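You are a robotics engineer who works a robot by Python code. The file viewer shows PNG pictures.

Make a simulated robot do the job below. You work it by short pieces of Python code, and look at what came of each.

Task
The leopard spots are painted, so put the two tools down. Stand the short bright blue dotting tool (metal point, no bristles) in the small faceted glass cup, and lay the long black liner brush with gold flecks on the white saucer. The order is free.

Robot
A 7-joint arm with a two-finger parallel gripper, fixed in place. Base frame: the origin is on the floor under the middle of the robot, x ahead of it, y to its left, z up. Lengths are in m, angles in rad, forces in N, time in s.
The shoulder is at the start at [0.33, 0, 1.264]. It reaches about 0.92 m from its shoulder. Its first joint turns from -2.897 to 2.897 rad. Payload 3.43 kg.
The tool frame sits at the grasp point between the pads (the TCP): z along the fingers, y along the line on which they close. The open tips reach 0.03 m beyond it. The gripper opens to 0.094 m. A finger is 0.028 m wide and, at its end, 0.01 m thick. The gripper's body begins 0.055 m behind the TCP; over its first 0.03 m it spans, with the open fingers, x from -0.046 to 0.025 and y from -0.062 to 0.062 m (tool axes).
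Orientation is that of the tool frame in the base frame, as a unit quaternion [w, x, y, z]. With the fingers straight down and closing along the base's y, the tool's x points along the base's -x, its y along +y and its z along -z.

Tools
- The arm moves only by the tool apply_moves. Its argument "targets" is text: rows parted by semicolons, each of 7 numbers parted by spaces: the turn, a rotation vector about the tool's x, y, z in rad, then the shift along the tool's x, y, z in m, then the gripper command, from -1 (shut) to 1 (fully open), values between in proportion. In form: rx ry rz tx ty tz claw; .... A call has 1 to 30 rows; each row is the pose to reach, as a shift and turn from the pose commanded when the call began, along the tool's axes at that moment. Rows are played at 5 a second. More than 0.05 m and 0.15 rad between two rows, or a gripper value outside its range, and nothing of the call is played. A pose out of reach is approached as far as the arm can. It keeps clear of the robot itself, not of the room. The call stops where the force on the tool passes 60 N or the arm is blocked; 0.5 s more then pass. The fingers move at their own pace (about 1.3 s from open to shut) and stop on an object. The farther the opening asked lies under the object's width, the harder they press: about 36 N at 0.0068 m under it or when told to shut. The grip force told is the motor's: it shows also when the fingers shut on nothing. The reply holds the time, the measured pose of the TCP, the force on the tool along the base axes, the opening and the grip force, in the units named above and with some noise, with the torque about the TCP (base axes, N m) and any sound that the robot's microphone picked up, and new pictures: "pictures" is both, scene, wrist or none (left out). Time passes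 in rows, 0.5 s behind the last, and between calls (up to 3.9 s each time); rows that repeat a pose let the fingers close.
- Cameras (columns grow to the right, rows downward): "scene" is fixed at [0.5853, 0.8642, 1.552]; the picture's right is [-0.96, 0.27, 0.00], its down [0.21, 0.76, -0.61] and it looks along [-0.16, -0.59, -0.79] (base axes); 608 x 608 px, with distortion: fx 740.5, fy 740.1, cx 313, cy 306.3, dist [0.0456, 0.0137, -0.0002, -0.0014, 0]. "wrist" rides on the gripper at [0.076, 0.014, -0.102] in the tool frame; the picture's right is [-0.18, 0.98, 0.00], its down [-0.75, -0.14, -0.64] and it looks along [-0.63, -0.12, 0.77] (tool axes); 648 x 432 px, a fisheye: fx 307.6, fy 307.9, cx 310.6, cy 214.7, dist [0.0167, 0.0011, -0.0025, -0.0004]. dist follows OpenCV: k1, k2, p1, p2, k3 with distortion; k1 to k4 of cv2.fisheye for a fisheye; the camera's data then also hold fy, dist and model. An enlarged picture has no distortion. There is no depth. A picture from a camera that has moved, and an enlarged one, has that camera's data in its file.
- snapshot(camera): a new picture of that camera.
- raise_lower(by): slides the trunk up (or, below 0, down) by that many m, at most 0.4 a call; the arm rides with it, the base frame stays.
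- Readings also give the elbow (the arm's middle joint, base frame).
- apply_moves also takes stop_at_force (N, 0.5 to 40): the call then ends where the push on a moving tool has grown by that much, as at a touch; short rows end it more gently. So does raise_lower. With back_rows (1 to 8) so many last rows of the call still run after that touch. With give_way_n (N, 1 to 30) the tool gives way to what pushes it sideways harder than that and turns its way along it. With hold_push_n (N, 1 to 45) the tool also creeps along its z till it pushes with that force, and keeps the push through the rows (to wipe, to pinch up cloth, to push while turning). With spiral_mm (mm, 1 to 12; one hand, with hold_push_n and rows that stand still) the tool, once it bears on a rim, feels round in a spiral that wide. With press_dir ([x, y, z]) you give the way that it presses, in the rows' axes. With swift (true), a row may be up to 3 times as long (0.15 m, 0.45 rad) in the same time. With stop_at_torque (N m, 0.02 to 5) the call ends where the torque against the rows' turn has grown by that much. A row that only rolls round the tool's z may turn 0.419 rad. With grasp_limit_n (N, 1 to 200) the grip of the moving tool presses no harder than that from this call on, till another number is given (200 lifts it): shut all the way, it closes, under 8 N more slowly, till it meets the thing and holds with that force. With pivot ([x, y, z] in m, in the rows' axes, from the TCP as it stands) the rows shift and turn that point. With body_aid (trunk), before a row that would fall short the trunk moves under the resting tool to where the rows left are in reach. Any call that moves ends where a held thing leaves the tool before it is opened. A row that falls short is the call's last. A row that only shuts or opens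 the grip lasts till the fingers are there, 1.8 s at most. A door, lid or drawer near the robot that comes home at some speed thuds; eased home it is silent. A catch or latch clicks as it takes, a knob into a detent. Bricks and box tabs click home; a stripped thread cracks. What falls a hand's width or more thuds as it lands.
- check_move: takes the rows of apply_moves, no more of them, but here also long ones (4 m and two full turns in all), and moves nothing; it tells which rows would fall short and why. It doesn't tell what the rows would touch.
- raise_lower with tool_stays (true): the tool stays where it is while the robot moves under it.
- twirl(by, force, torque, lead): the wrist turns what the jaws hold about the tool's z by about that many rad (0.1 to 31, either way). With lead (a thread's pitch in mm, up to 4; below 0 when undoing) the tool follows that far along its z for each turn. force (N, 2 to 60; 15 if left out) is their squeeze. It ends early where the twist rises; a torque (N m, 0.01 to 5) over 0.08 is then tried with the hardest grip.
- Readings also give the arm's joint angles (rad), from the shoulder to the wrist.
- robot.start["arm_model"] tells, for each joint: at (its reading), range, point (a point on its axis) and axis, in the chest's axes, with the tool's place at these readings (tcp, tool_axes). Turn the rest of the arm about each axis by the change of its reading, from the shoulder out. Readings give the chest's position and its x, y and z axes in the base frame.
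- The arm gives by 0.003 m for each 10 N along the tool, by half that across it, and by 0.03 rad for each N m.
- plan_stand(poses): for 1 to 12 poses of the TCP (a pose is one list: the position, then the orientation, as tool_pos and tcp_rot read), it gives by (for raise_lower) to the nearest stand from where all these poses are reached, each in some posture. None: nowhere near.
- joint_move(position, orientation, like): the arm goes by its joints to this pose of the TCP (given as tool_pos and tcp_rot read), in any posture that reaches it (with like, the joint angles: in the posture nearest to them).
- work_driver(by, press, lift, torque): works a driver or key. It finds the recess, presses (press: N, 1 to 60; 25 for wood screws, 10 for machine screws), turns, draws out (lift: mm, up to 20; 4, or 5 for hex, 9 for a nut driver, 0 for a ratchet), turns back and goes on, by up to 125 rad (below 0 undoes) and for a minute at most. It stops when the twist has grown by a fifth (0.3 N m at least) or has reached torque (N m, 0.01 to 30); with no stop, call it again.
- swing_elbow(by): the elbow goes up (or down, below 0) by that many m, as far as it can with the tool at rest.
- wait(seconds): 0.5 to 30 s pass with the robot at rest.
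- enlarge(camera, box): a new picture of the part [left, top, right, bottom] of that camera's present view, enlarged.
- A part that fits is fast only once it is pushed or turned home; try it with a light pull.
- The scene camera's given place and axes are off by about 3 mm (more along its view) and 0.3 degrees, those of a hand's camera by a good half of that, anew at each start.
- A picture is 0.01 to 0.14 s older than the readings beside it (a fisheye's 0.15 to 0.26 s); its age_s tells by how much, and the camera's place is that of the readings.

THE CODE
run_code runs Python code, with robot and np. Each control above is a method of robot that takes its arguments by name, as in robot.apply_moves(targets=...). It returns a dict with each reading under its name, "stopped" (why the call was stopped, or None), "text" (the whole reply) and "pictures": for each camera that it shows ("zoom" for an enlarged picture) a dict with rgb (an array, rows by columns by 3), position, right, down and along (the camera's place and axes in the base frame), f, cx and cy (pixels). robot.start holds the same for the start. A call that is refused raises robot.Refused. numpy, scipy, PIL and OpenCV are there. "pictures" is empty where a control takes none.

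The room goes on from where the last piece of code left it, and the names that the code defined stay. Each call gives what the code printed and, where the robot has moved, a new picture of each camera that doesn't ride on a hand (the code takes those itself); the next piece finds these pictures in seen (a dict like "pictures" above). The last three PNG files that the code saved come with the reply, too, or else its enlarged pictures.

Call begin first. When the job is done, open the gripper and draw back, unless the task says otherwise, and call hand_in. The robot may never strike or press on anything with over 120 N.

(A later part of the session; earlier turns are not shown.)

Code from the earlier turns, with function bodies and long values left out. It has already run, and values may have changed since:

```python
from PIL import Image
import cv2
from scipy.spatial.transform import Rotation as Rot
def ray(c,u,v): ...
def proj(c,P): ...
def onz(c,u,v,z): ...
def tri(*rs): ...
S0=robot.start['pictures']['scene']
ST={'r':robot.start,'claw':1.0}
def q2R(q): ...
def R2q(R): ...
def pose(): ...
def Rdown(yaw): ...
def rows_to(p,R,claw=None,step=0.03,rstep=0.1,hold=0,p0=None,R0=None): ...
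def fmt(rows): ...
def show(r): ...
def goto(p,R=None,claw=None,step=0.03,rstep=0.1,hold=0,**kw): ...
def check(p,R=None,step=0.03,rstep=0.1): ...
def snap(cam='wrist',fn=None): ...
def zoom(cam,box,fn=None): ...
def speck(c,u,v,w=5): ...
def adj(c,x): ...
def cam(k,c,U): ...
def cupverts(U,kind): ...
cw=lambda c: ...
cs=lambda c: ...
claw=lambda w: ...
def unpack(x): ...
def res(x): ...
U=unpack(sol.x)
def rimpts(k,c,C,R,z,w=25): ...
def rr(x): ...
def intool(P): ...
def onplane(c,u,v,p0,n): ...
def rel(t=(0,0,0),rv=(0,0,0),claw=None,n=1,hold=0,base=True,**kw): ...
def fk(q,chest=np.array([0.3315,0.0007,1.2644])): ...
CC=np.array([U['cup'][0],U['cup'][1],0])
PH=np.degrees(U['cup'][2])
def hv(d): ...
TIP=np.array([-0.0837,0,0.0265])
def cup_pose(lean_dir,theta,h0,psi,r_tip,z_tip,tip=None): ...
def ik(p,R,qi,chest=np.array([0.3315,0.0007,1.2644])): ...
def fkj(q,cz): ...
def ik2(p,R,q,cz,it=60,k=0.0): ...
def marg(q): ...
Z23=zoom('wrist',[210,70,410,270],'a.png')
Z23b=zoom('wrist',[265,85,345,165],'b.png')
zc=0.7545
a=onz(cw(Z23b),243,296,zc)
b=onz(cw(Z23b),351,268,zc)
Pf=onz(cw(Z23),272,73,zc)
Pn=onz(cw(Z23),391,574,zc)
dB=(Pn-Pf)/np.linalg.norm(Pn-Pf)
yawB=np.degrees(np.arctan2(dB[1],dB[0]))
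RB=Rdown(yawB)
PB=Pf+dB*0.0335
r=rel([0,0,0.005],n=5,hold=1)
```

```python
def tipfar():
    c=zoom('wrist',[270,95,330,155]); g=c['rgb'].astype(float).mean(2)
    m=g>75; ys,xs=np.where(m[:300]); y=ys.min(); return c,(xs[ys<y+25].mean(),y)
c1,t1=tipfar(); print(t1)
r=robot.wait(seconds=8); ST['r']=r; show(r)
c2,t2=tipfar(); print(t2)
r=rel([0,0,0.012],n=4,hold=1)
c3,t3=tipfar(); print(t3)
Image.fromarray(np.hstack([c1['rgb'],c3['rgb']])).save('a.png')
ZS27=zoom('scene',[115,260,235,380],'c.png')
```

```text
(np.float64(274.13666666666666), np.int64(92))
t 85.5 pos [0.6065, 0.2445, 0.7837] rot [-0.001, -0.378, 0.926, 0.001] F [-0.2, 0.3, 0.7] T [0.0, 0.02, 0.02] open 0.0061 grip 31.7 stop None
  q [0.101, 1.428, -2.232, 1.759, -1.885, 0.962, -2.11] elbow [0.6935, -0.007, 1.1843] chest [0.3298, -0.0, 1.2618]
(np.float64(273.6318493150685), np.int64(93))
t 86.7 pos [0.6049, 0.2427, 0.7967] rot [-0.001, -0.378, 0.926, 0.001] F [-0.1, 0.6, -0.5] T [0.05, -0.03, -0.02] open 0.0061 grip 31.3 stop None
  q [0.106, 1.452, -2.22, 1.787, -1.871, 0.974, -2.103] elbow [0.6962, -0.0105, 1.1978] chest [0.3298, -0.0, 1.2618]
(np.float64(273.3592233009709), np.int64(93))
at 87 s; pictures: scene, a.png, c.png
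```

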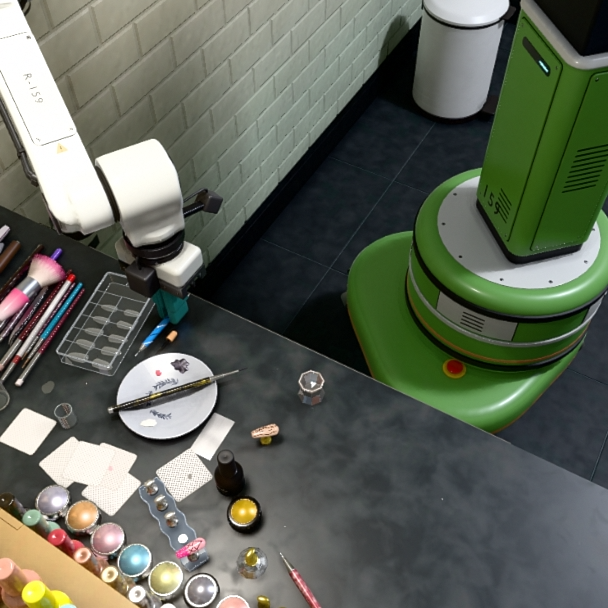

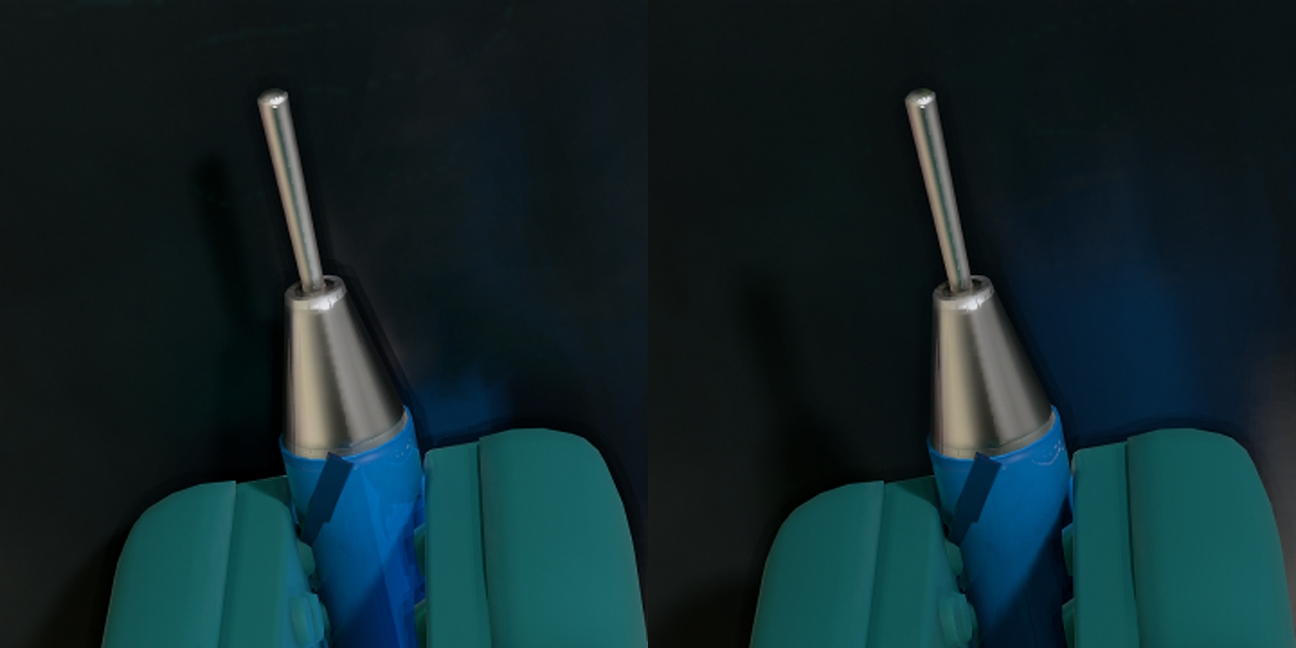

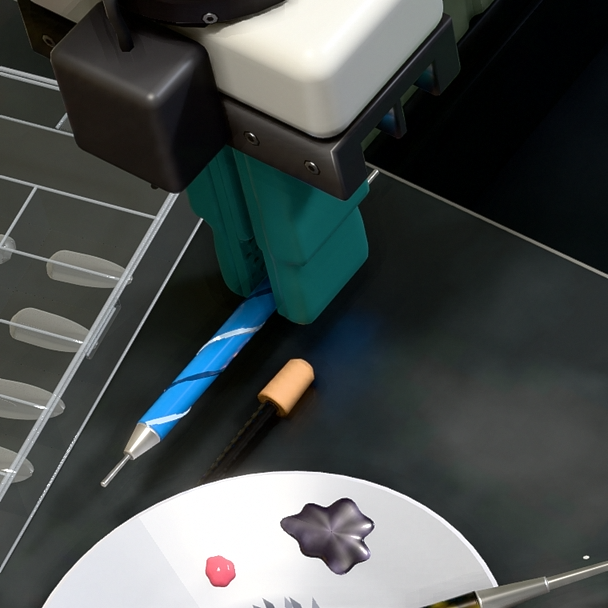

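```python
r=rel([0,0,0.05],n=5)
r=goto([0.58,0.28,0.96],RB,step=0.02,pictures='none',hold=1)
qc=np.array(r['joint angles']); cz=r['chest position'][2]
LD=PH+90
pV,RV=cup_pose(LD,0,PH,0,0,0.769+0.12); print(pV)
def pathinfo(qa,qb,cz,n=9):
    for t in np.linspace(0,1,n):
        p,R,pts,J=fkj(qa+(qb-qa)*t,cz)
        print('  %.2f'%t,'tcp',np.round(p,2),'tip',np.round(p+R@TIP,2),'z',np.round(R[:,2],2),'elbow',np.round(pts[3],2),'wrist',np.round(pts[5],2))
for qi in ([-0.05,0.25,-2.12,1.4,-1.35,-1.55,-1.3],[-0.6,-0.1,-1.1,1.6,-1.8,-1.1,-1.3]):
    qV,e,pts=ik2(pV,RV,qi,cz,k=0.1); print(np.round(qV,2),e,marg(qV))
    pathinfo(qc,qV,cz)
    q=qV
    for th,zt in ((0,0.769),(42,0.769)):
        p,R=cup_pose(LD,th,PH,0,-0.0078,zt); q,e,pts=ik2(p,R,q,cz,k=0.1); print('   ->',np.round(q,2),round(e,4),round(marg(q),2),np.round(pts[3],2))
```

```text
t 88.1 pos [0.6051, 0.2404, 0.8469] rot [0.0, -0.378, 0.926, 0.001] F [0.4, 0.1, -0.9] T [-0.01, -0.04, 0.02] open 0.0061 grip 31.4 stop None
  q [0.133, 1.548, -2.166, 1.883, -1.801, 1.016, -2.093] elbow [0.7006, -0.0173, 1.2346] chest [0.3297, -0.0, 1.2618]
t 89.9 pos [0.5805, 0.2828, 0.9606] rot [-0.001, -0.378, 0.926, 0.001] F [-0.2, 0.0, 0.6] T [-0.01, -0.03, 0.01] open 0.0061 grip 31.3 stop None
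  q [0.075, 1.717, -1.974, 1.991, -1.599, 1.143, -2.025] elbow [0.7001, 0.0075, 1.301] chest [0.3298, -0.0, 1.2618]
[0.4386 0.387  0.9727]
[ 0.12  0.41 -2.29  1.95 -1.27 -1.66 -1.67] 2.9539854011607705e-06 0.2799400404772445
  0.00 tcp [0.58 0.28 0.96] tip [0.64 0.34 0.93] z [ 0.  0. -1.] elbow [0.7  0.01 1.3 ] wrist [0.58 0.28 1.16]
  0.12 tcp [0.51 0.34 0.93] tip [0.57 0.4  0.9 ] z [-0.28  0.3  -0.91] elbow [0.7  0.   1.24] wrist [0.57 0.28 1.12]
  0.25 tcp [0.45 0.39 0.94] tip [0.5  0.45 0.91] z [-0.46  0.57 -0.68] elbow [0.69 0.   1.18] wrist [0.54 0.28 1.08]
  0.38 tcp [0.41 0.44 0.96] tip [0.47 0.49 0.93] z [-0.48  0.79 -0.37] elbow [0.68 0.   1.12] wrist [0.51 0.27 1.04]
  0.50 tcp [0.4  0.47 1.  ] tip [0.46 0.51 0.95] z [-0.34  0.94 -0.06] elbow [0.65 0.   1.06] wrist [0.47 0.27 1.01]
  0.62 tcp [0.41 0.47 1.02] tip [0.47 0.51 0.96] z [-0.06  0.99  0.15] elbow [0.61 0.   1.01] wrist [0.42 0.27 0.99]
  0.75 tcp [0.43 0.46 1.02] tip [0.48 0.49 0.95] z [0.28 0.93 0.23] elbow [0.57 0.   0.97] wrist [0.37 0.27 0.97]
  0.88 tcp [0.44 0.43 1.  ] tip [0.48 0.46 0.93] z [0.6  0.78 0.17] elbow [0.51 0.01 0.94] wrist [0.32 0.27 0.97]
  1.00 tcp [0.44 0.39 0.97] tip [0.46 0.4  0.89] z [0.84 0.54 0.  ] elbow [0.46 0.01 0.91] wrist [0.27 0.28 0.97]
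   -> [ 0.13  0.44 -2.41  1.62 -1.25 -1.67 -1.3 ] 0.0 0.15 [0.46 0.01 0.91]
   -> [-0.06  0.25 -2.12  1.41 -1.35 -1.55 -2.01] 0.0 0.45 [0.4  0.04 0.9 ]
[-0.55 -0.43 -0.88  1.95 -1.81 -0.79 -1.7 ] 2.923311406382274e-07 0.6187505563035554
  0.00 tcp [0.58 0.28 0.96] tip [0.64 0.34 0.93] z [ 0.  0. -1.] elbow [0.7  0.01 1.3 ] wrist [0.58 0.28 1.16]
  0.12 tcp [0.47 0.39 0.97] tip [0.52 0.46 0.95] z [-0.32  0.36 -0.88] elbow [0.7  0.04 1.21] wrist [0.53 0.32 1.15]
  0.25 tcp [0.37 0.47 1.02] tip [0.42 0.54 1.01] z [-0.57  0.61 -0.55] elbow [0.67 0.07 1.12] wrist [0.49 0.34 1.14]
  0.38 tcp [0.32 0.51 1.1 ] tip [0.37 0.58 1.08] z [-0.63  0.77 -0.12] elbow [0.62 0.08 1.04] wrist [0.45 0.35 1.13]
  0.50 tcp [0.32 0.53 1.16] tip [0.37 0.6  1.14] z [-0.46  0.85  0.26] elbow [0.54 0.09 0.97] wrist [0.41 0.36 1.11]
  0.62 tcp [0.35 0.53 1.18] tip [0.4  0.59 1.15] z [-0.13  0.87  0.48] elbow [0.46 0.08 0.92] wrist [0.38 0.35 1.09]
  0.75 tcp [0.4  0.51 1.15] tip [0.45 0.56 1.1 ] z [0.27 0.84 0.48] elbow [0.37 0.05 0.89] wrist [0.35 0.34 1.05]
  0.88 tcp [0.44 0.47 1.07] tip [0.47 0.5  1.  ] z [0.61 0.74 0.28] elbow [0.28 0.01 0.89] wrist [0.31 0.32 1.01]
  1.00 tcp [0.44 0.39 0.97] tip [0.46 0.4  0.89] z [ 0.84  0.54 -0.  ] elbow [ 0.2  -0.04  0.91] wrist [0.27 0.28 0.97]
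   -> [-0.85 -0.34 -0.59  1.62 -1.95 -0.9  -1.27] 0.0 0.81 [ 0.25 -0.06  0.9 ]
   -> [-0.74 -0.18 -0.88  1.41 -1.86 -1.09 -2.  ] 0.0 0.91 [ 0.28 -0.01  0.89]
at 90 s; pictures: scene
```

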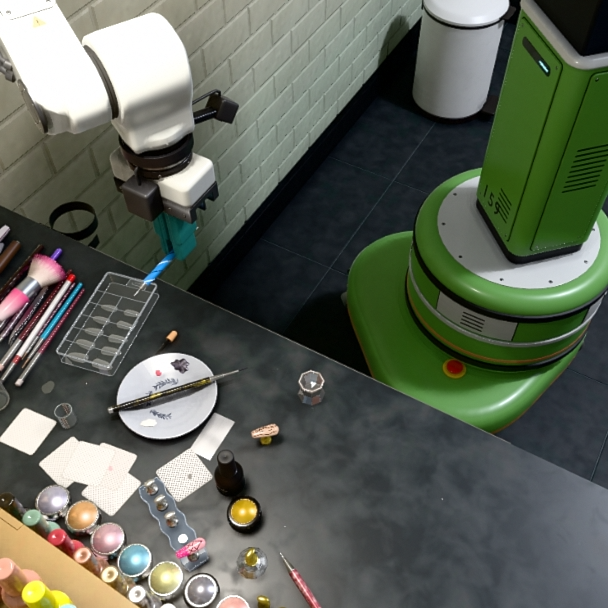

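```python
qV,e,pts=ik2(pV,RV,[-0.25,0.3,-1.9,1.95,-1.35,-1.6,-1.67],cz,k=0.0); print(np.round(qV,2),e,marg(qV))
pathinfo(qc,qV,cz)
r=robot.joint_move(position=[float(x) for x in pV],orientation=R2q(RV),like=[float(x) for x in qV]); ST['r']=r; show(r)
c4,t4=tipfar(); print(t4)
W28=snap('wrist','a.png')
```

```text
[ 0.06  0.44 -2.26  1.95 -1.25 -1.7  -1.65] 1.6653345369377348e-16 0.3011620471590688
  0.00 tcp [0.58 0.28 0.96] tip [0.64 0.34 0.93] z [ 0.  0. -1.] elbow [0.7  0.01 1.3 ] wrist [0.58 0.28 1.16]
  0.12 tcp [0.51 0.34 0.93] tip [0.56 0.4  0.91] z [-0.29  0.3  -0.91] elbow [0.7  0.01 1.24] wrist [0.56 0.28 1.12]
  0.25 tcp [0.44 0.4  0.94] tip [0.5  0.46 0.91] z [-0.47  0.58 -0.67] elbow [0.7  0.01 1.18] wrist [0.54 0.28 1.08]
  0.38 tcp [0.41 0.44 0.97] tip [0.46 0.5  0.94] z [-0.49  0.8  -0.35] elbow [0.68 0.01 1.12] wrist [0.51 0.28 1.04]
  0.50 tcp [0.4  0.47 1.  ] tip [0.45 0.52 0.96] z [-0.34  0.94 -0.05] elbow [0.65 0.01 1.07] wrist [0.47 0.28 1.01]
  0.62 tcp [0.41 0.48 1.03] tip [0.46 0.52 0.97] z [-0.07  0.98  0.17] elbow [0.62 0.01 1.02] wrist [0.42 0.28 0.99]
  0.75 tcp [0.43 0.47 1.03] tip [0.48 0.5  0.96] z [0.28 0.93 0.24] elbow [0.57 0.02 0.98] wrist [0.37 0.28 0.98]
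  0.88 tcp [0.44 0.44 1.01] tip [0.48 0.46 0.93] z [0.6  0.78 0.18] elbow [0.52 0.02 0.94] wrist [0.32 0.28 0.97]
  1.00 tcp [0.44 0.39 0.97] tip [0.46 0.4  0.89] z [ 0.84  0.54 -0.  ] elbow [0.47 0.02 0.92] wrist [0.27 0.28 0.97]
Traceback (most recent call last):
  File "code40", line 4, in <module>
    r=robot.joint_move(position=[float(x) for x in pV],orientation=R2q(RV),like=[float(x) for x in qV]); ST['r']=r; show(r)
Refused: it found no way there; nothing moved
at 90 s; pictures: scene
```

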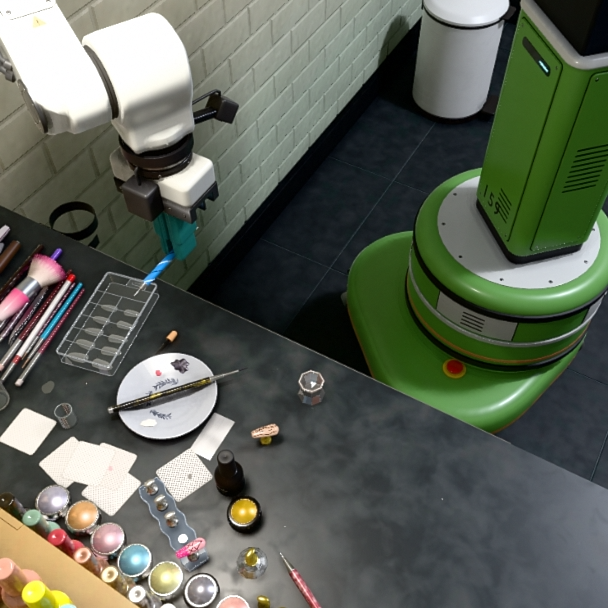

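```python
def P7(p,R): return [float(x) for x in p]+R2q(R)
for ld,h0 in ((PH+90,PH),(PH+135,PH+45),(PH-45,PH+45),(PH-90,PH)):
    ps=[P7(*cup_pose(ld,th,h0,0,rt,zt)) for th,rt,zt in ((0,0,0.889),(0,0,0.769),(42,-0.0078,0.769))]
    try:
        r=robot.plan_stand(poses=ps); print(round(ld),round(h0),r['text'])
    except robot.Refused as e: print(e)
check(pV,RV,step=0.05,rstep=0.15)
```

```text
123 33 by: 0.0
168 78 by: 0.0
-12 78 by: 0.0
-57 33 by: 0.0
would fall short: row 11, 12, 13, 14, 15, 16, 17, 18, 19, 20, 21 (row 11: the arm would meet the robot's body; short by 0.011 m and 0.175 rad; another posture of the arm reaches the last pose; with body_aid the robot looks for a place from which the rows are in reach)
at 90 s; pictures: scene
```

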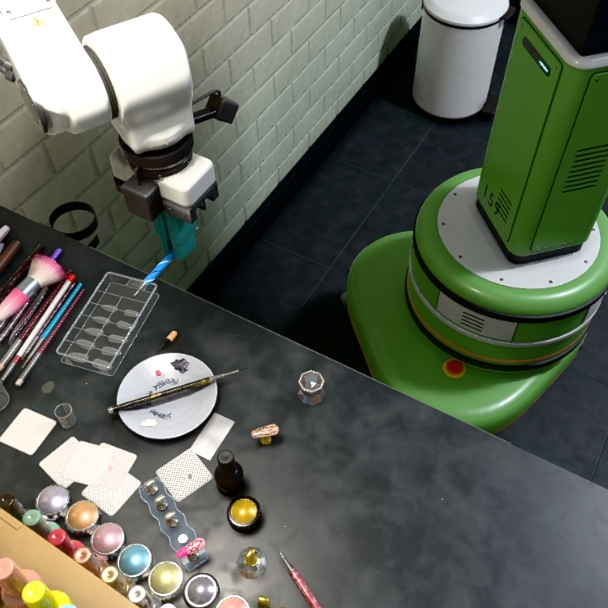

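```python
def rows_path(poses,claw_=None):
    p0,R0=pose(); c=ST['claw'] if claw_ is None else claw_
    return [list(Rot.from_matrix(R0.T@R).as_rotvec())+list(R0.T@(p-p0))+[c] for p,R in poses]
def jpath(qa,qb,cz,n): return [fkj(qa+(qb-qa)*t,cz)[:2] for t in np.linspace(0,1,n+1)[1:]]
cands={}
for name,ld,h0,qi in (('A',PH+90,PH,[-0.55,-0.43,-0.88,1.95,-1.81,-0.79,-1.7]),('B',PH+90,PH,[-0.1,0.0,-1.75,1.95,-1.5,-1.3,-1.7]),('B2',PH+90,PH,[0.2,0.2,-2.25,1.95,-1.4,-1.4,-1.7]),('C',PH-45,PH+45,[0.6,0.75,-2.4,2.1,-1.7,-0.7,-1.2]),('D',PH-45,PH+45,[0.3,1.0,-2.3,2.1,-1.8,-1.0,-1.2])):
    p,R=cup_pose(ld,0,h0,0,0,0.889)
    q,e,pts=ik2(p,R,qi,cz); cands[name]=(q,ld,h0)
    print(name,np.round(q,2),round(e,4),'elbow',np.round(pts[3],2))
    ps=jpath(qc,q,cz,24)+[cup_pose(ld,0,h0,0,0,0.83),cup_pose(ld,0,h0,0,0,0.769),cup_pose(ld,21,h0,0,-0.004,0.769),cup_pose(ld,42,h0,0,-0.008,0.769)]
    try: print('   ',robot.check_move(targets=fmt(rows_path(ps)))['text'])
    except robot.Refused as e: print('   ',e)
```

```text
A [-0.55 -0.43 -0.88  1.95 -1.81 -0.79 -1.7 ] 0.0 elbow [ 0.2  -0.04  0.91]
    would fall short: row 23, 24, 25, 26, 27, 28 (row 23: the arm would meet the robot's body; short by 0.016 m and 2.251 rad; another posture of the arm reaches the last pose; with body_aid the robot looks for a place from which the rows are in reach)
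B [ 0.05  0.45 -2.26  1.95 -1.24 -1.71 -1.65] 0.0 elbow [0.47 0.02 0.92]
    would fall short: row 23 (row 23: the arm would meet the robot's body; short by 0.012 m and 3.77 rad; another posture of the arm reaches the last pose; with body_aid the robot looks for a place from which the rows are in reach)
B2 [ 0.25  0.35 -2.34  1.95 -1.32 -1.58 -1.69] 0.0 elbow [0.44 0.   0.9 ]
    would fall short: row 23 (row 23: the arm would meet the robot's body; short by 0.01 m and 3.77 rad; another posture of the arm reaches the last pose; with body_aid the robot looks for a place from which the rows are in reach)
C [ 0.7   0.77 -2.53  2.14 -1.3  -0.58 -1.4 ] 0.0 elbow [ 0.53 -0.14  0.97]
    would fall short: row 28 (row 28: joint 3, 5 at its end (1 is at the shoulder); short by 0.018 m and 3.735 rad; another posture of the arm reaches the last pose; with body_aid the robot looks for a place from which the rows are in reach)
D [ 0.45  0.92 -2.51  2.14 -1.28 -0.82 -1.27] 0.0 elbow [ 0.59 -0.1   1.01]
    would fall short: row 28 (row 28: joint 3, 5 at its end (1 is at the shoulder); short by 0.018 m and 3.735 rad; another posture of the arm reaches the last pose; with body_aid the robot looks for a place from which the rows are in reach)
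at 90 s; pictures: scene
```

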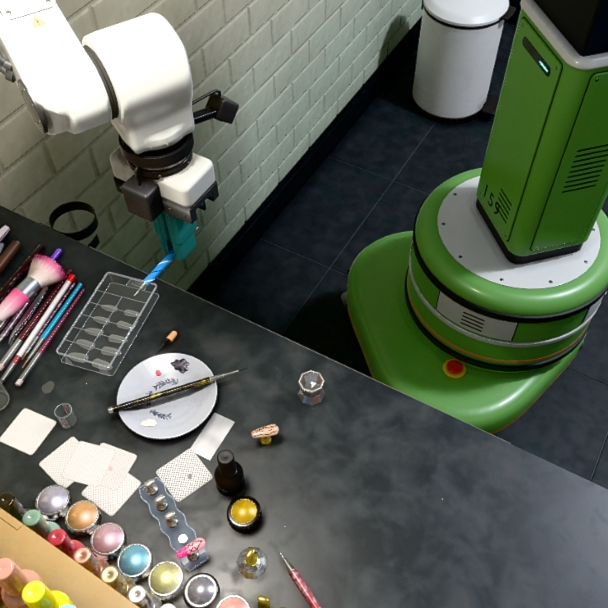

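```python
def rows_path(poses,claw_=None):
    p0,R0=pose(); c=ST['claw'] if claw_ is None else claw_; out=[];prev=np.zeros(3)
    for p,R in poses:
        v=Rot.from_matrix(R0.T@R).as_rotvec(); a=np.linalg.norm(v)
        if a>1e-6:
            v2=v/a*(a-2*np.pi)
            if np.linalg.norm(v2-prev)<np.linalg.norm(v-prev): v=v2
        prev=v; out.append(list(v)+list(R0.T@(p-p0))+[c])
    return out
for name,(q,ld,h0) in cands.items():
    ps=jpath(qc,q,cz,24)+[cup_pose(ld,0,h0,0,0,0.83),cup_pose(ld,0,h0,0,0,0.769),cup_pose(ld,21,h0,0,-0.004,0.769),cup_pose(ld,45,h0,0,-0.008,0.769)]
    try: print(name,robot.check_move(targets=fmt(rows_path(ps)))['text'])
    except robot.Refused as e: print('   ',e)
```

```text
A every row is in reach
B every row is in reach
B2 every row is in reach
C every row is in reach
D every row is in reach
at 90 s; pictures: scene
```

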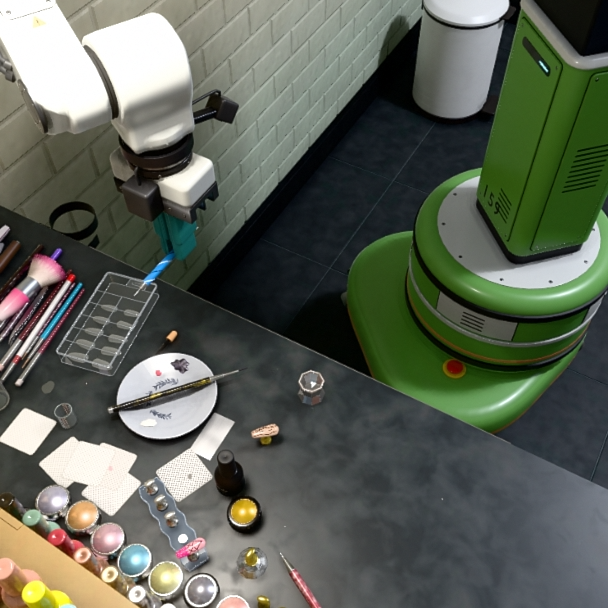

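```python
def run_path(ps,hold=0,**kw):
    rows=rows_path(ps); rows+=[rows[-1]]*hold; kw.setdefault('pictures','none')
    r=robot.apply_moves(targets=fmt(rows),**kw); ST['r']=r; show(r); return r
qT=cands['B2'][0]
PATH=jpath(qc,qT,cz,54)
for i in range(0,27,9):
    r=run_path(PATH[i:i+9]); el=r['elbow']
    print('   model q',np.round(qc+(qT-qc)*(i+9)/54,2),'tip',tipfar()[1])
    if r['stopped'] or el[0]-el[1]>0.76 or r['opening']<0.004: break
```

```text
t 92.1 pos [0.4889, 0.3503, 0.9227] rot [-0.118, -0.285, 0.919, 0.245] F [0.2, 0.1, -0.4] T [0.03, 0.0, -0.01] open 0.0061 grip 31.3 stop None
  q [0.155, 1.382, -1.955, 1.983, -1.616, 0.813, -1.979] elbow [0.6943, -0.023, 1.1769] chest [0.3298, -0.0, 1.2618]
   model q [ 0.1   1.49 -2.04  1.98 -1.55  0.69 -1.97] tip (np.float64(248.35322195704057), np.int64(0))
t 94.3 pos [0.4264, 0.4104, 0.9405] rot [-0.215, -0.128, 0.856, 0.454] F [0.0, 0.2, -0.1] T [-0.04, 0.0, -0.03] open 0.0061 grip 31.2 stop None
  q [0.25, 1.058, -1.963, 1.976, -1.634, 0.494, -1.934] elbow [0.6442, -0.0449, 1.067] chest [0.3297, -0.0, 1.2618]
   model q [ 0.13  1.26 -2.1   1.98 -1.51  0.23 -1.91] tip (np.float64(276.4670231729055), np.int64(89))
t 96.4 pos [0.4057, 0.4528, 0.9788] rot [-0.284, 0.077, 0.738, 0.608] F [0.2, 0.0, -0.2] T [0.0, 0.01, 0.0] open 0.0061 grip 31.4 stop None
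  q [0.379, 0.733, -2.016, 1.967, -1.689, 0.178, -1.84] elbow [0.5651, -0.0565, 0.9768] chest [0.3296, -0.0, 1.2622]
   model q [ 0.16  1.03 -2.16  1.97 -1.46 -0.22 -1.86] tip (np.float64(323.5), np.int64(0))
at 96 s; pictures: scene, 163_zoom.png, 165_zoom.png, 167_zoom.png
```

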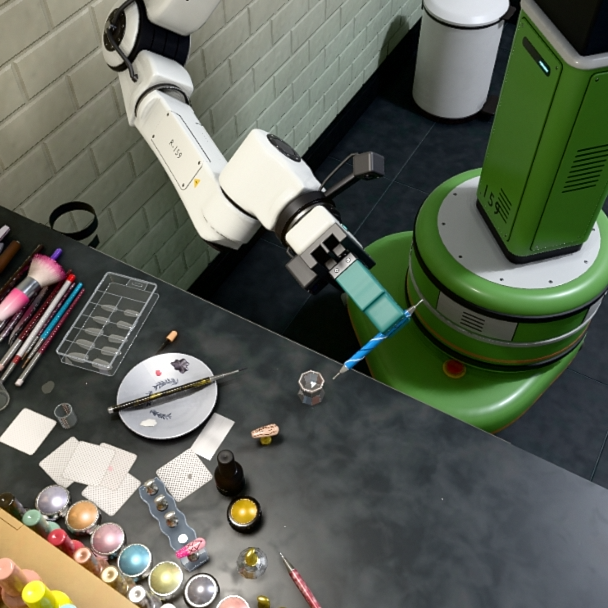

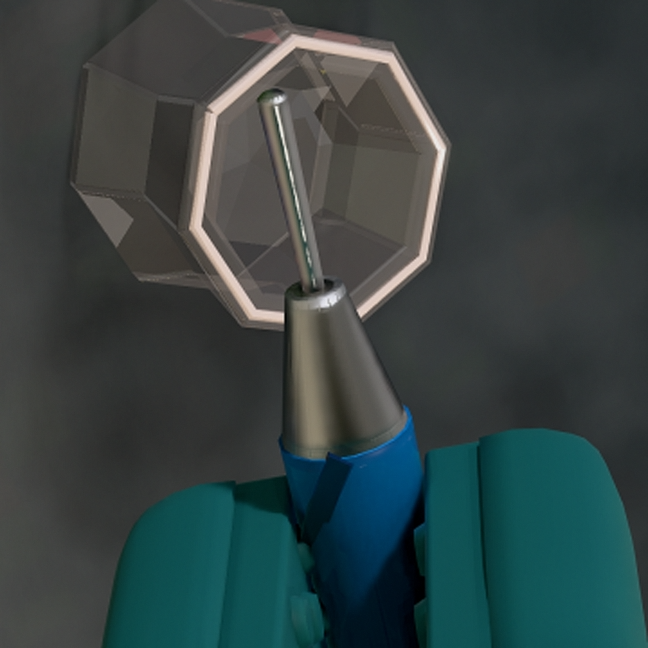

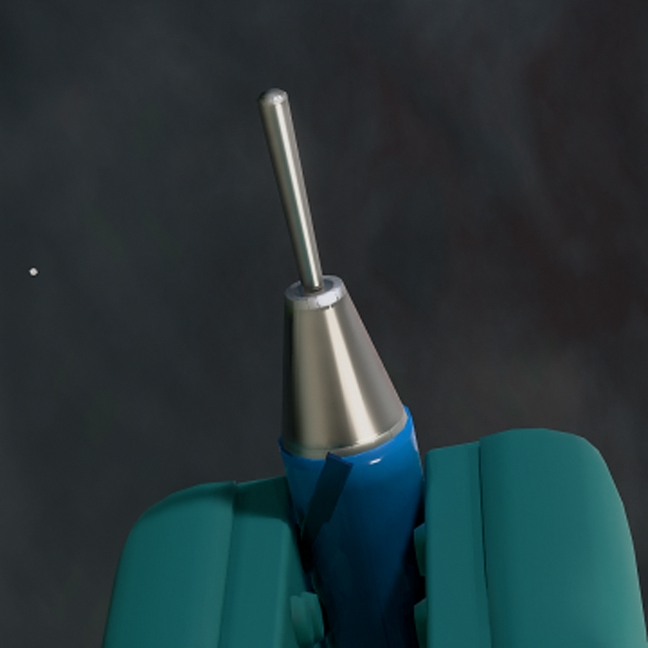

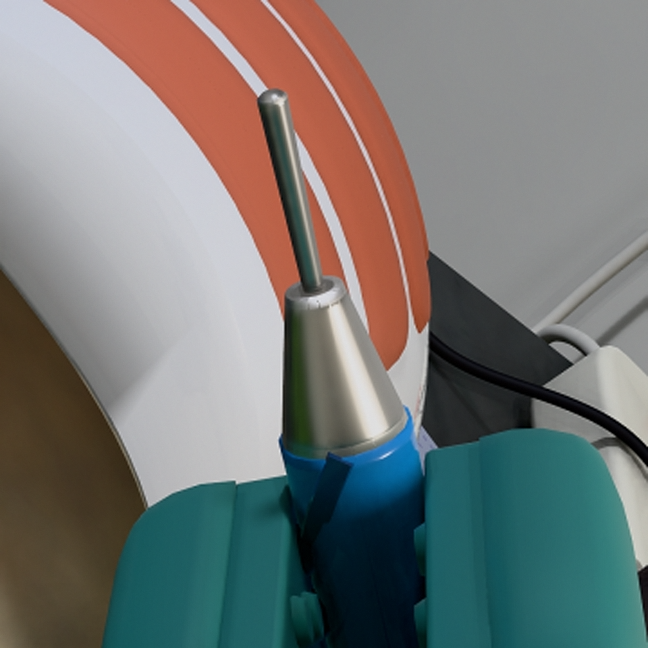

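```python
for i in range(27,54,9):
    print(robot.check_move(targets=fmt(rows_path(PATH[i:])))['text'])
    r=run_path(PATH[i:i+9],hold=1 if i==45 else 0); el=r['elbow']
    if r['stopped'] or el[0]-el[1]>0.76 or r['opening']<0.004: break
W28=snap('wrist','a.png')
```

```text
every row is in reach
t 98.8 pos [0.4201, 0.4637, 1.0046] rot [-0.306, 0.294, 0.574, 0.7] F [0.3, 0.2, 0.5] T [0.0, 0.0, 0.02] open 0.0061 grip 31.5 stop None
  q [0.73, 0.407, -2.272, 1.96, -1.738, -0.126, -1.798] elbow [0.4447, -0.064, 0.9119] chest [0.3297, -0.0, 1.2617]
every row is in reach
t 101.2 pos [0.4426, 0.4385, 1.0] rot [-0.276, 0.501, 0.389, 0.722] F [-0.2, -0.4, -0.3] T [-0.02, -0.01, 0.04] open 0.0061 grip 31.5 stop None
  q [0.684, 0.36, -2.463, 1.944, -1.536, -0.803, -1.796] elbow [0.4249, -0.0454, 0.9053] chest [0.3303, 0.0006, 1.2638]
every row is in reach
t 103.4 pos [0.4379, 0.3864, 0.9718] rot [-0.202, 0.677, 0.202, 0.678] F [-0.4, -0.5, -0.5] T [0.0, -0.03, -0.02] open 0.0061 grip 31.1 stop None
  q [0.457, 0.29, -2.468, 1.944, -1.377, -1.478, -1.714] elbow [0.409, -0.0128, 0.9006] chest [0.3302, 0.0007, 1.2634]
at 103 s; pictures: scene, a.png
```

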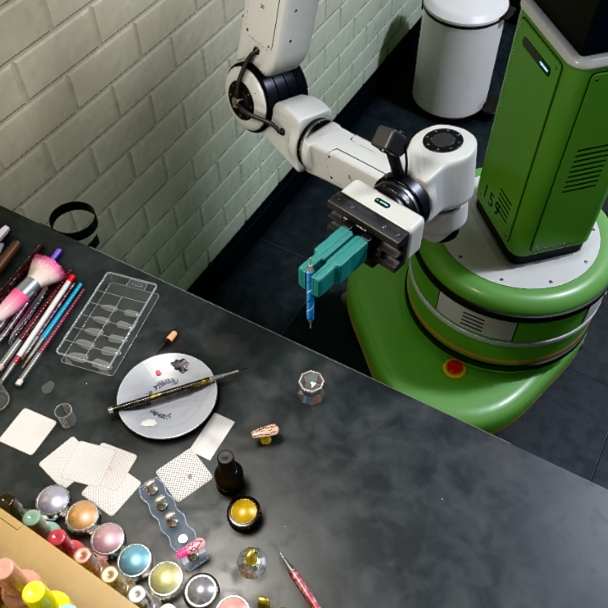

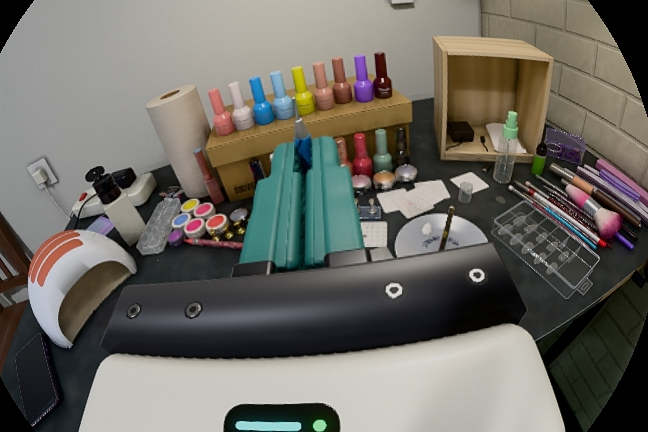

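```python
TIP=np.array([-0.0825,0,0.0262])
pA=pose()
u,v=proj(cs(S0),pA[0]+pA[1]@np.array([-0.024,0,0.0262])); ZA=zoom('scene',[u-50,v-50,u+50,v+50],'a.png')
p,R=cup_pose(LD,0,PH,0,0,0.805)
check(p,R)
r=goto(p,R,step=0.01,pictures='none',hold=2)
pB=pose()
ZB=zoom('scene',[256,300,366,410],'b.png')
W29=snap('wrist','c.png')
for z,pp_ in ((ZA,pA),(ZB,pB)):
    print(proj(cs(z),pp_[0]+pp_[1]@TIP),proj(cs(z),pp_[0]+pp_[1]@(TIP+[0.1174,0,0])))
```

```text
every row is in reach
t 105.7 pos [0.44, 0.3864, 0.889] rot [-0.202, 0.677, 0.202, 0.678] F [0.6, 0.1, 0.6] T [-0.01, -0.01, -0.02] open 0.0061 grip 31.2 stop None
  q [0.293, 0.365, -2.433, 1.714, -1.337, -1.56, -1.436] elbow [0.4385, -0.0105, 0.903] chest [0.33, 0.002, 1.2621]
[302.34   503.3822] [302.2908  76.9435]
[299.1564 391.6105] [298.081   61.7972]
at 106 s; pictures: scene, a.png, b.png, c.png
```

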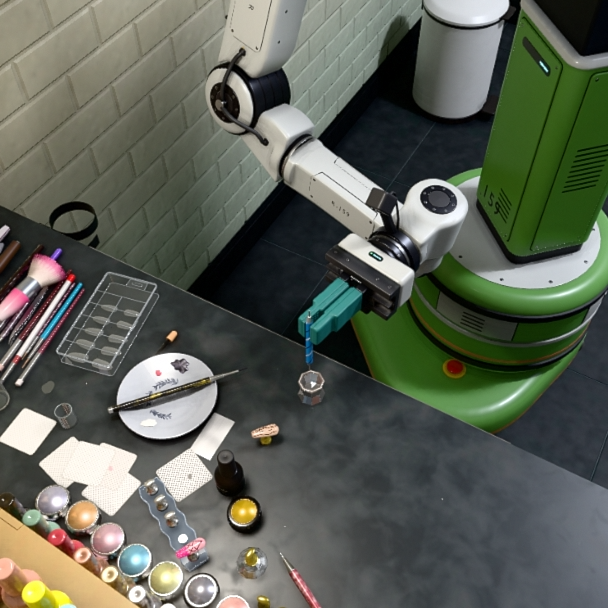

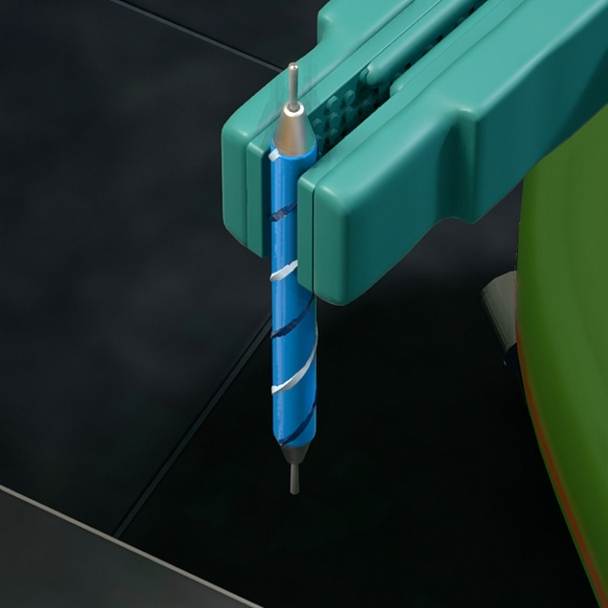

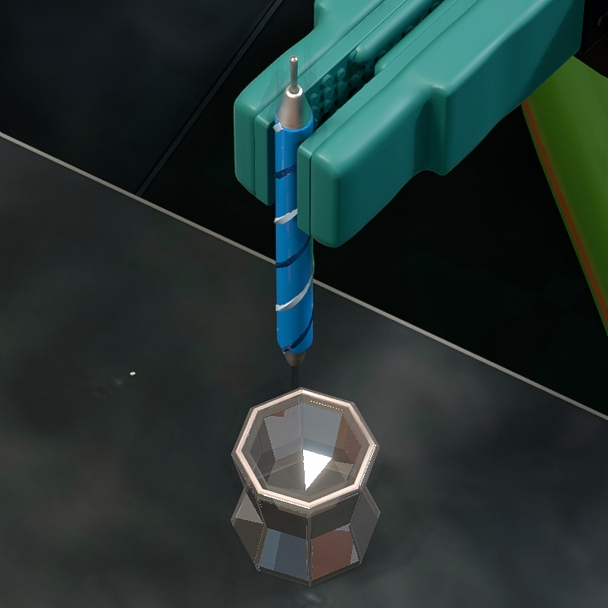

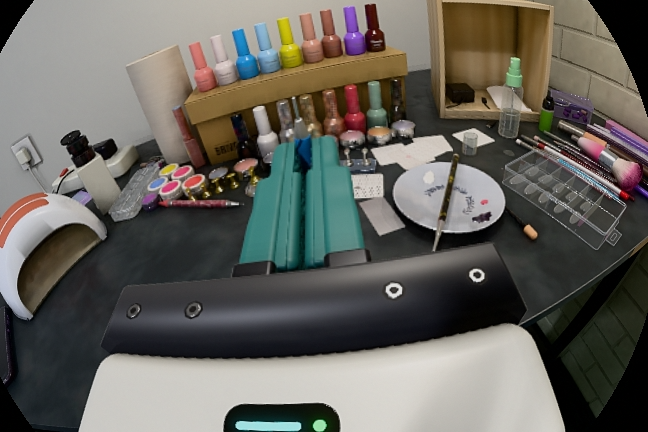

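```python
TIP=np.array([-0.0825,0,0.0268])
def tipk(): p,R=pose(); return p+R@TIP
BOX=[281,350,341,410]
Zt=zoom('scene',BOX,'a.png')
print('kin',tipk(),'cup',CC)
print('seen',onz(cs(ZB),296,388,tipk()[2]))
print('rim c',onz(cs(ZB),306,447,0.7838))
e=CC-onz(cs(ZB),296,388,tipk()[2]); e[2]=0
r=rel(e+[0,0,-0.012],n=4,hold=1)
r=rel([0,0,-0.015],n=8,stop_at_force=2)
Zt=zoom('scene',BOX,'b.png'); print('kin',tipk(),proj(cs(Zt),tipk()),proj(cs(Zt),[*CC[:2],tipk()[2]]))
```

```text
kin [0.4625 0.4011 0.8065] cup [0.4609 0.4015 0.    ]
seen [0.4624 0.3997 0.8065]
rim c [0.4606 0.401  0.7838]
t 106.8 pos [0.4385, 0.3896, 0.8774] rot [-0.202, 0.678, 0.202, 0.678] F [0.0, -1.3, 0.6] T [-0.01, -0.01, 0.0] open 0.0061 grip 31.7 stop None
  q [0.286, 0.356, -2.431, 1.672, -1.342, -1.559, -1.403] elbow [0.4363, -0.0046, 0.9033] chest [0.33, 0.002, 1.2621]
t 108.8 pos [0.438, 0.3893, 0.8616] rot [-0.202, 0.676, 0.202, 0.679] F [1.3, -0.3, 0.3] T [-0.01, -0.01, 0.02] open 0.0061 grip 31.1 stop None
  q [0.279, 0.353, -2.431, 1.623, -1.344, -1.555, -1.358] elbow [0.4359, -0.004, 0.9027] chest [0.33, 0.002, 1.2621]
kin [0.4608 0.4041 0.7792] [312.995  354.0773] [306.5184 336.5316]
at 109 s; pictures: scene, a.png, b.png
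```

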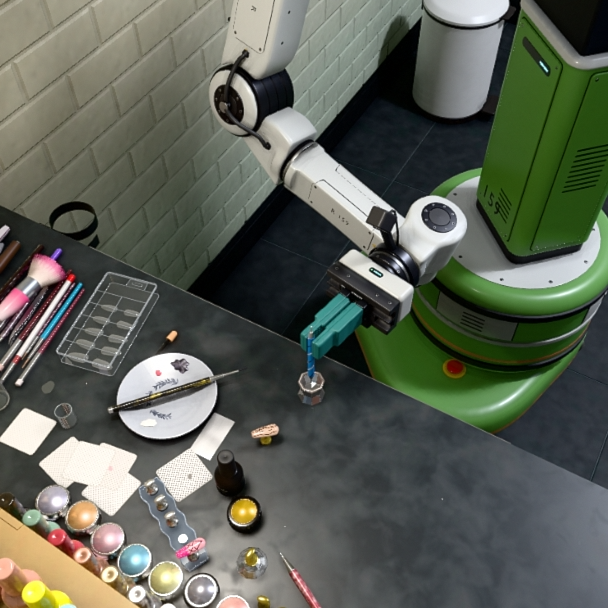

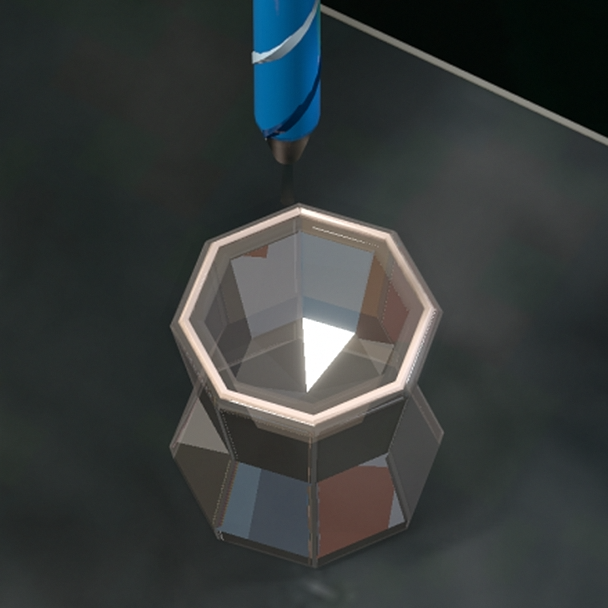

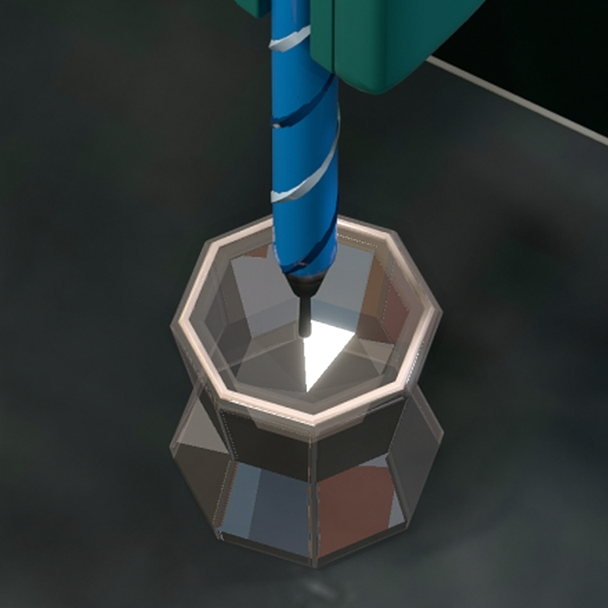

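```python
r=rel([0,0,-0.021],n=28,stop_at_force=2)
r=robot.wait(seconds=0.6); ST['r']=r; show(r)
Zt=zoom('scene',BOX,'b.png'); print('kin',tipk(),proj(cs(Zt),tipk()),proj(cs(Zt),[*CC[:2],tipk()[2]]))
Zw=zoom('wrist',[270,95,330,155],'a.png')
```

```text
t 114.4 pos [0.4377, 0.3886, 0.8448] rot [-0.202, 0.676, 0.203, 0.679] F [0.4, -0.7, 1.8] T [0.02, -0.03, -0.02] open 0.0061 grip 31.3 stop stopped in row 25: the force on the tool changed by as much as was asked; the commanded pose now lies on the row's line, as far along as the tool got
  q [0.269, 0.344, -2.431, 1.566, -1.347, -1.553, -1.307] elbow [0.4339, -0.0031, 0.9036] chest [0.33, 0.002, 1.2621]
t 115.0 pos [0.4377, 0.3886, 0.8447] rot [-0.202, 0.677, 0.202, 0.679] F [-0.5, 0.7, 1.3] T [0.0, -0.01, 0.01] open 0.0061 grip 31.6 stop None
  q [0.269, 0.346, -2.431, 1.566, -1.347, -1.552, -1.307] elbow [0.4339, -0.0031, 0.9036] chest [0.33, 0.002, 1.2621]
kin [0.4604 0.4033 0.7623] [314.7276 421.3901] [306.7611 409.7592]
at 115 s; pictures: scene, b.png, a.png
```

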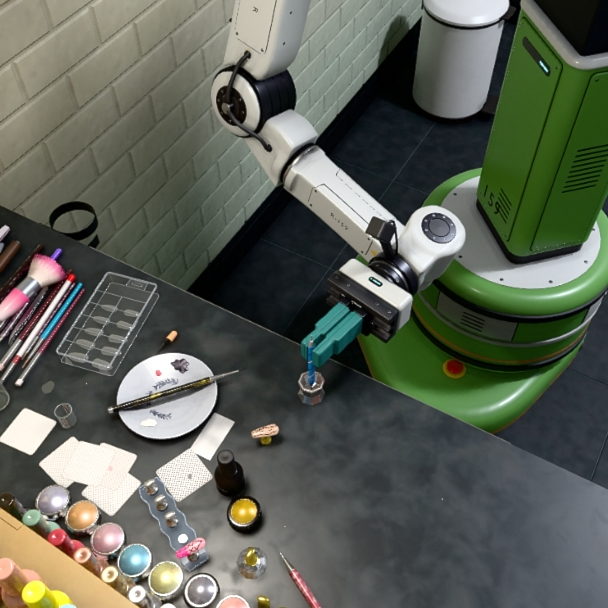

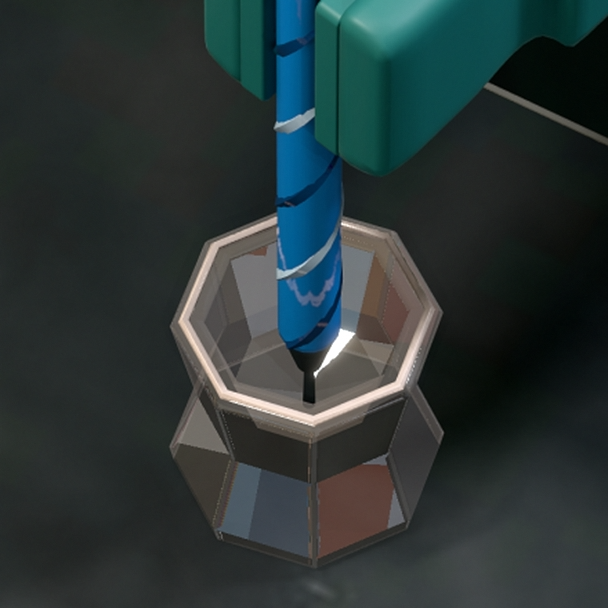

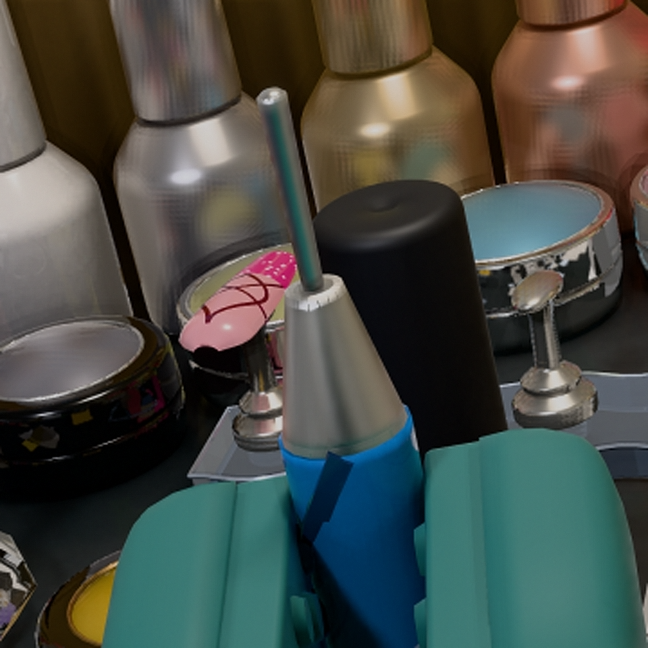

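```python
zfloor_k=tipk()[2]; floor_k=tipk().copy(); 
r=rel([0,0,0.035],n=7)
r=rel(hv(LD)*0.04,n=4)
r=rel([0,0,-0.037],n=5,hold=1)
r=rel([0,0,-0.015],n=20,stop_at_force=2)
r=robot.wait(seconds=0.6); ST['r']=r; show(r)
u,v=proj(cs(S0),tipk()); Zd=zoom('scene',[u-30,v-40,u+30,v+20],'b.png'); desk_k=tipk().copy()
print('kin',desk_k,proj(cs(Zd),desk_k))
W30=snap('wrist','a.png')
```

```text
t 116.7 pos [0.4376, 0.3903, 0.8798] rot [-0.202, 0.678, 0.202, 0.678] F [-0.3, 0.5, 1.0] T [0.02, -0.04, 0.0] open 0.0061 grip 31.4 stop None
  q [0.267, 0.361, -2.417, 1.682, -1.333, -1.566, -1.412] elbow [0.4373, -0.0053, 0.9047] chest [0.33, 0.002, 1.2621]
t 118.0 pos [0.4157, 0.4227, 0.8789] rot [-0.202, 0.677, 0.202, 0.678] F [0.0, -0.8, 0.3] T [0.03, 0.0, -0.01] open 0.0061 grip 31.9 stop None
  q [0.129, 0.243, -2.227, 1.58, -1.388, -1.508, -1.435] elbow [0.4005, 0.0223, 0.8991] chest [0.33, 0.002, 1.2625]
t 119.5 pos [0.4157, 0.4243, 0.8425] rot [-0.202, 0.677, 0.202, 0.678] F [-0.7, 0.2, -0.1] T [0.03, -0.03, -0.03] open 0.0061 grip 31.5 stop None
  q [0.11, 0.232, -2.218, 1.461, -1.401, -1.497, -1.323] elbow [0.3961, 0.0226, 0.8974] chest [0.33, 0.002, 1.2625]
t 123.6 pos [0.4178, 0.4227, 0.8317] rot [-0.202, 0.677, 0.202, 0.678] F [-0.4, 0.5, 1.1] T [0.03, -0.06, 0.01] open 0.0061 grip 31.1 stop stopped in row 18: the force on the tool changed by as much as was asked; the commanded pose now lies on the row's line, as far along as the tool got
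  q [0.103, 0.227, -2.211, 1.419, -1.407, -1.494, -1.286] elbow [0.3938, 0.0228, 0.897] chest [0.33, 0.002, 1.2625]
t 124.2 pos [0.4178, 0.4227, 0.8317] rot [-0.201, 0.677, 0.201, 0.679] F [-0.2, -1.1, 1.9] T [0.02, -0.01, 0.03] open 0.0061 grip 31.2 stop None
  q [0.103, 0.227, -2.211, 1.419, -1.407, -1.494, -1.286] elbow [0.3938, 0.0228, 0.897] chest [0.33, 0.002, 1.2625]
kin [0.4405 0.4374 0.7493] [303.5025 408.0623]
at 124 s; pictures: scene, b.png, a.png
```

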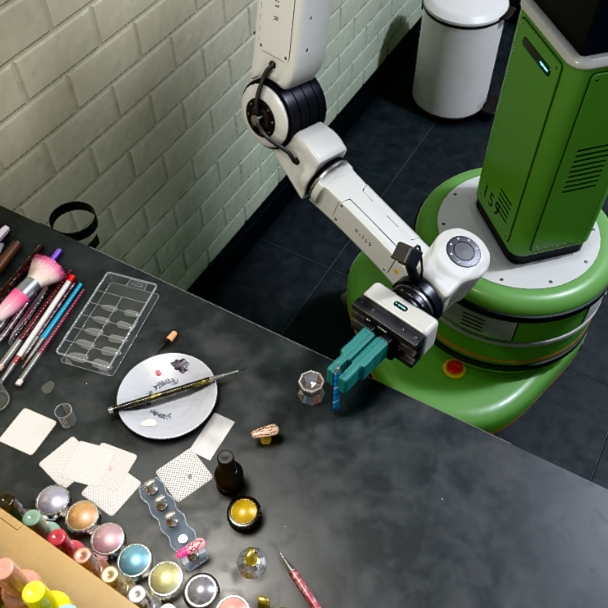

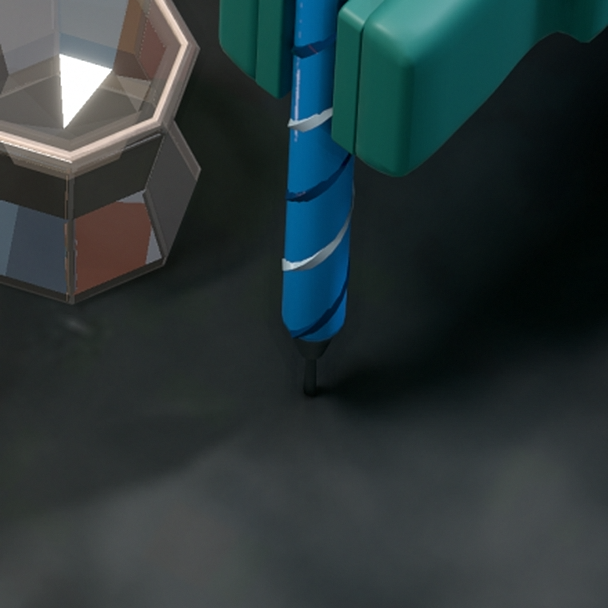

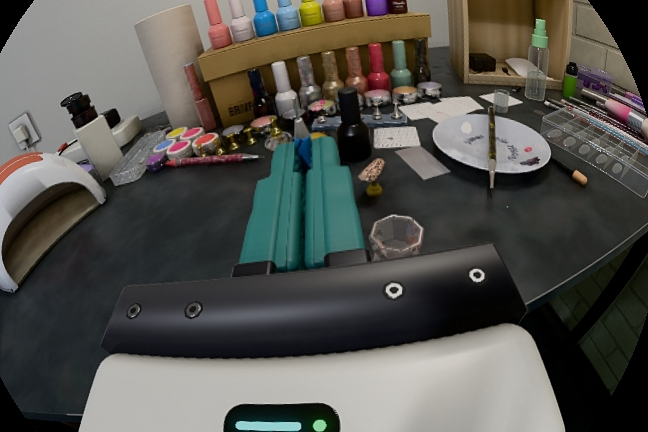

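```python
TIP=np.array([-0.0812,0,0.0268])
print('tip seen on desk',onz(cs(Zd),310,394,0.7512),'kin',tipk())
r=rel([0,0,0.004],n=2)
r=rel(-hv(PH)*0.03,n=4,hold=2)
W31=snap('wrist'); u,v=proj(cw(W31),[*CC[:2],0.77])
Zc5=zoom('wrist',[u-45,v-45,u+45,v+45],'a.png'); p31=pose()
im=Zc5['rgb'].copy()
for kind,col in (('rim',(255,0,0)),('base',(0,255,0)),('fe',(0,255,255)),('fc',(255,255,0)),('in',(255,0,255))):
    for P in cupverts(U,kind):
        a,b=proj(cw(Zc5),P); cv2.circle(im,(int(a),int(b)),2,col,-1)
Image.fromarray(im).save('b.png')
```

```text
tip seen on desk [0.4395 0.4367 0.7512] kin [0.4405 0.4374 0.7506]
t 124.9 pos [0.4161, 0.4233, 0.834] rot [-0.201, 0.677, 0.202, 0.679] F [0.5, 0.5, -1.4] T [0.0, -0.02, -0.01] open 0.0061 grip 31.3 stop None
  q [0.103, 0.227, -2.211, 1.433, -1.405, -1.494, -1.3] elbow [0.3938, 0.0228, 0.897] chest [0.33, 0.002, 1.2625]
t 126.2 pos [0.3911, 0.4065, 0.8346] rot [-0.202, 0.677, 0.202, 0.678] F [0.0, -0.4, -0.2] T [-0.04, 0.0, -0.02] open 0.0061 grip 31.3 stop None
  q [0.098, 0.237, -2.3, 1.454, -1.384, -1.588, -1.299] elbow [0.3959, 0.0233, 0.896] chest [0.33, 0.002, 1.2625]
at 126 s; pictures: scene, a.png, b.png
```

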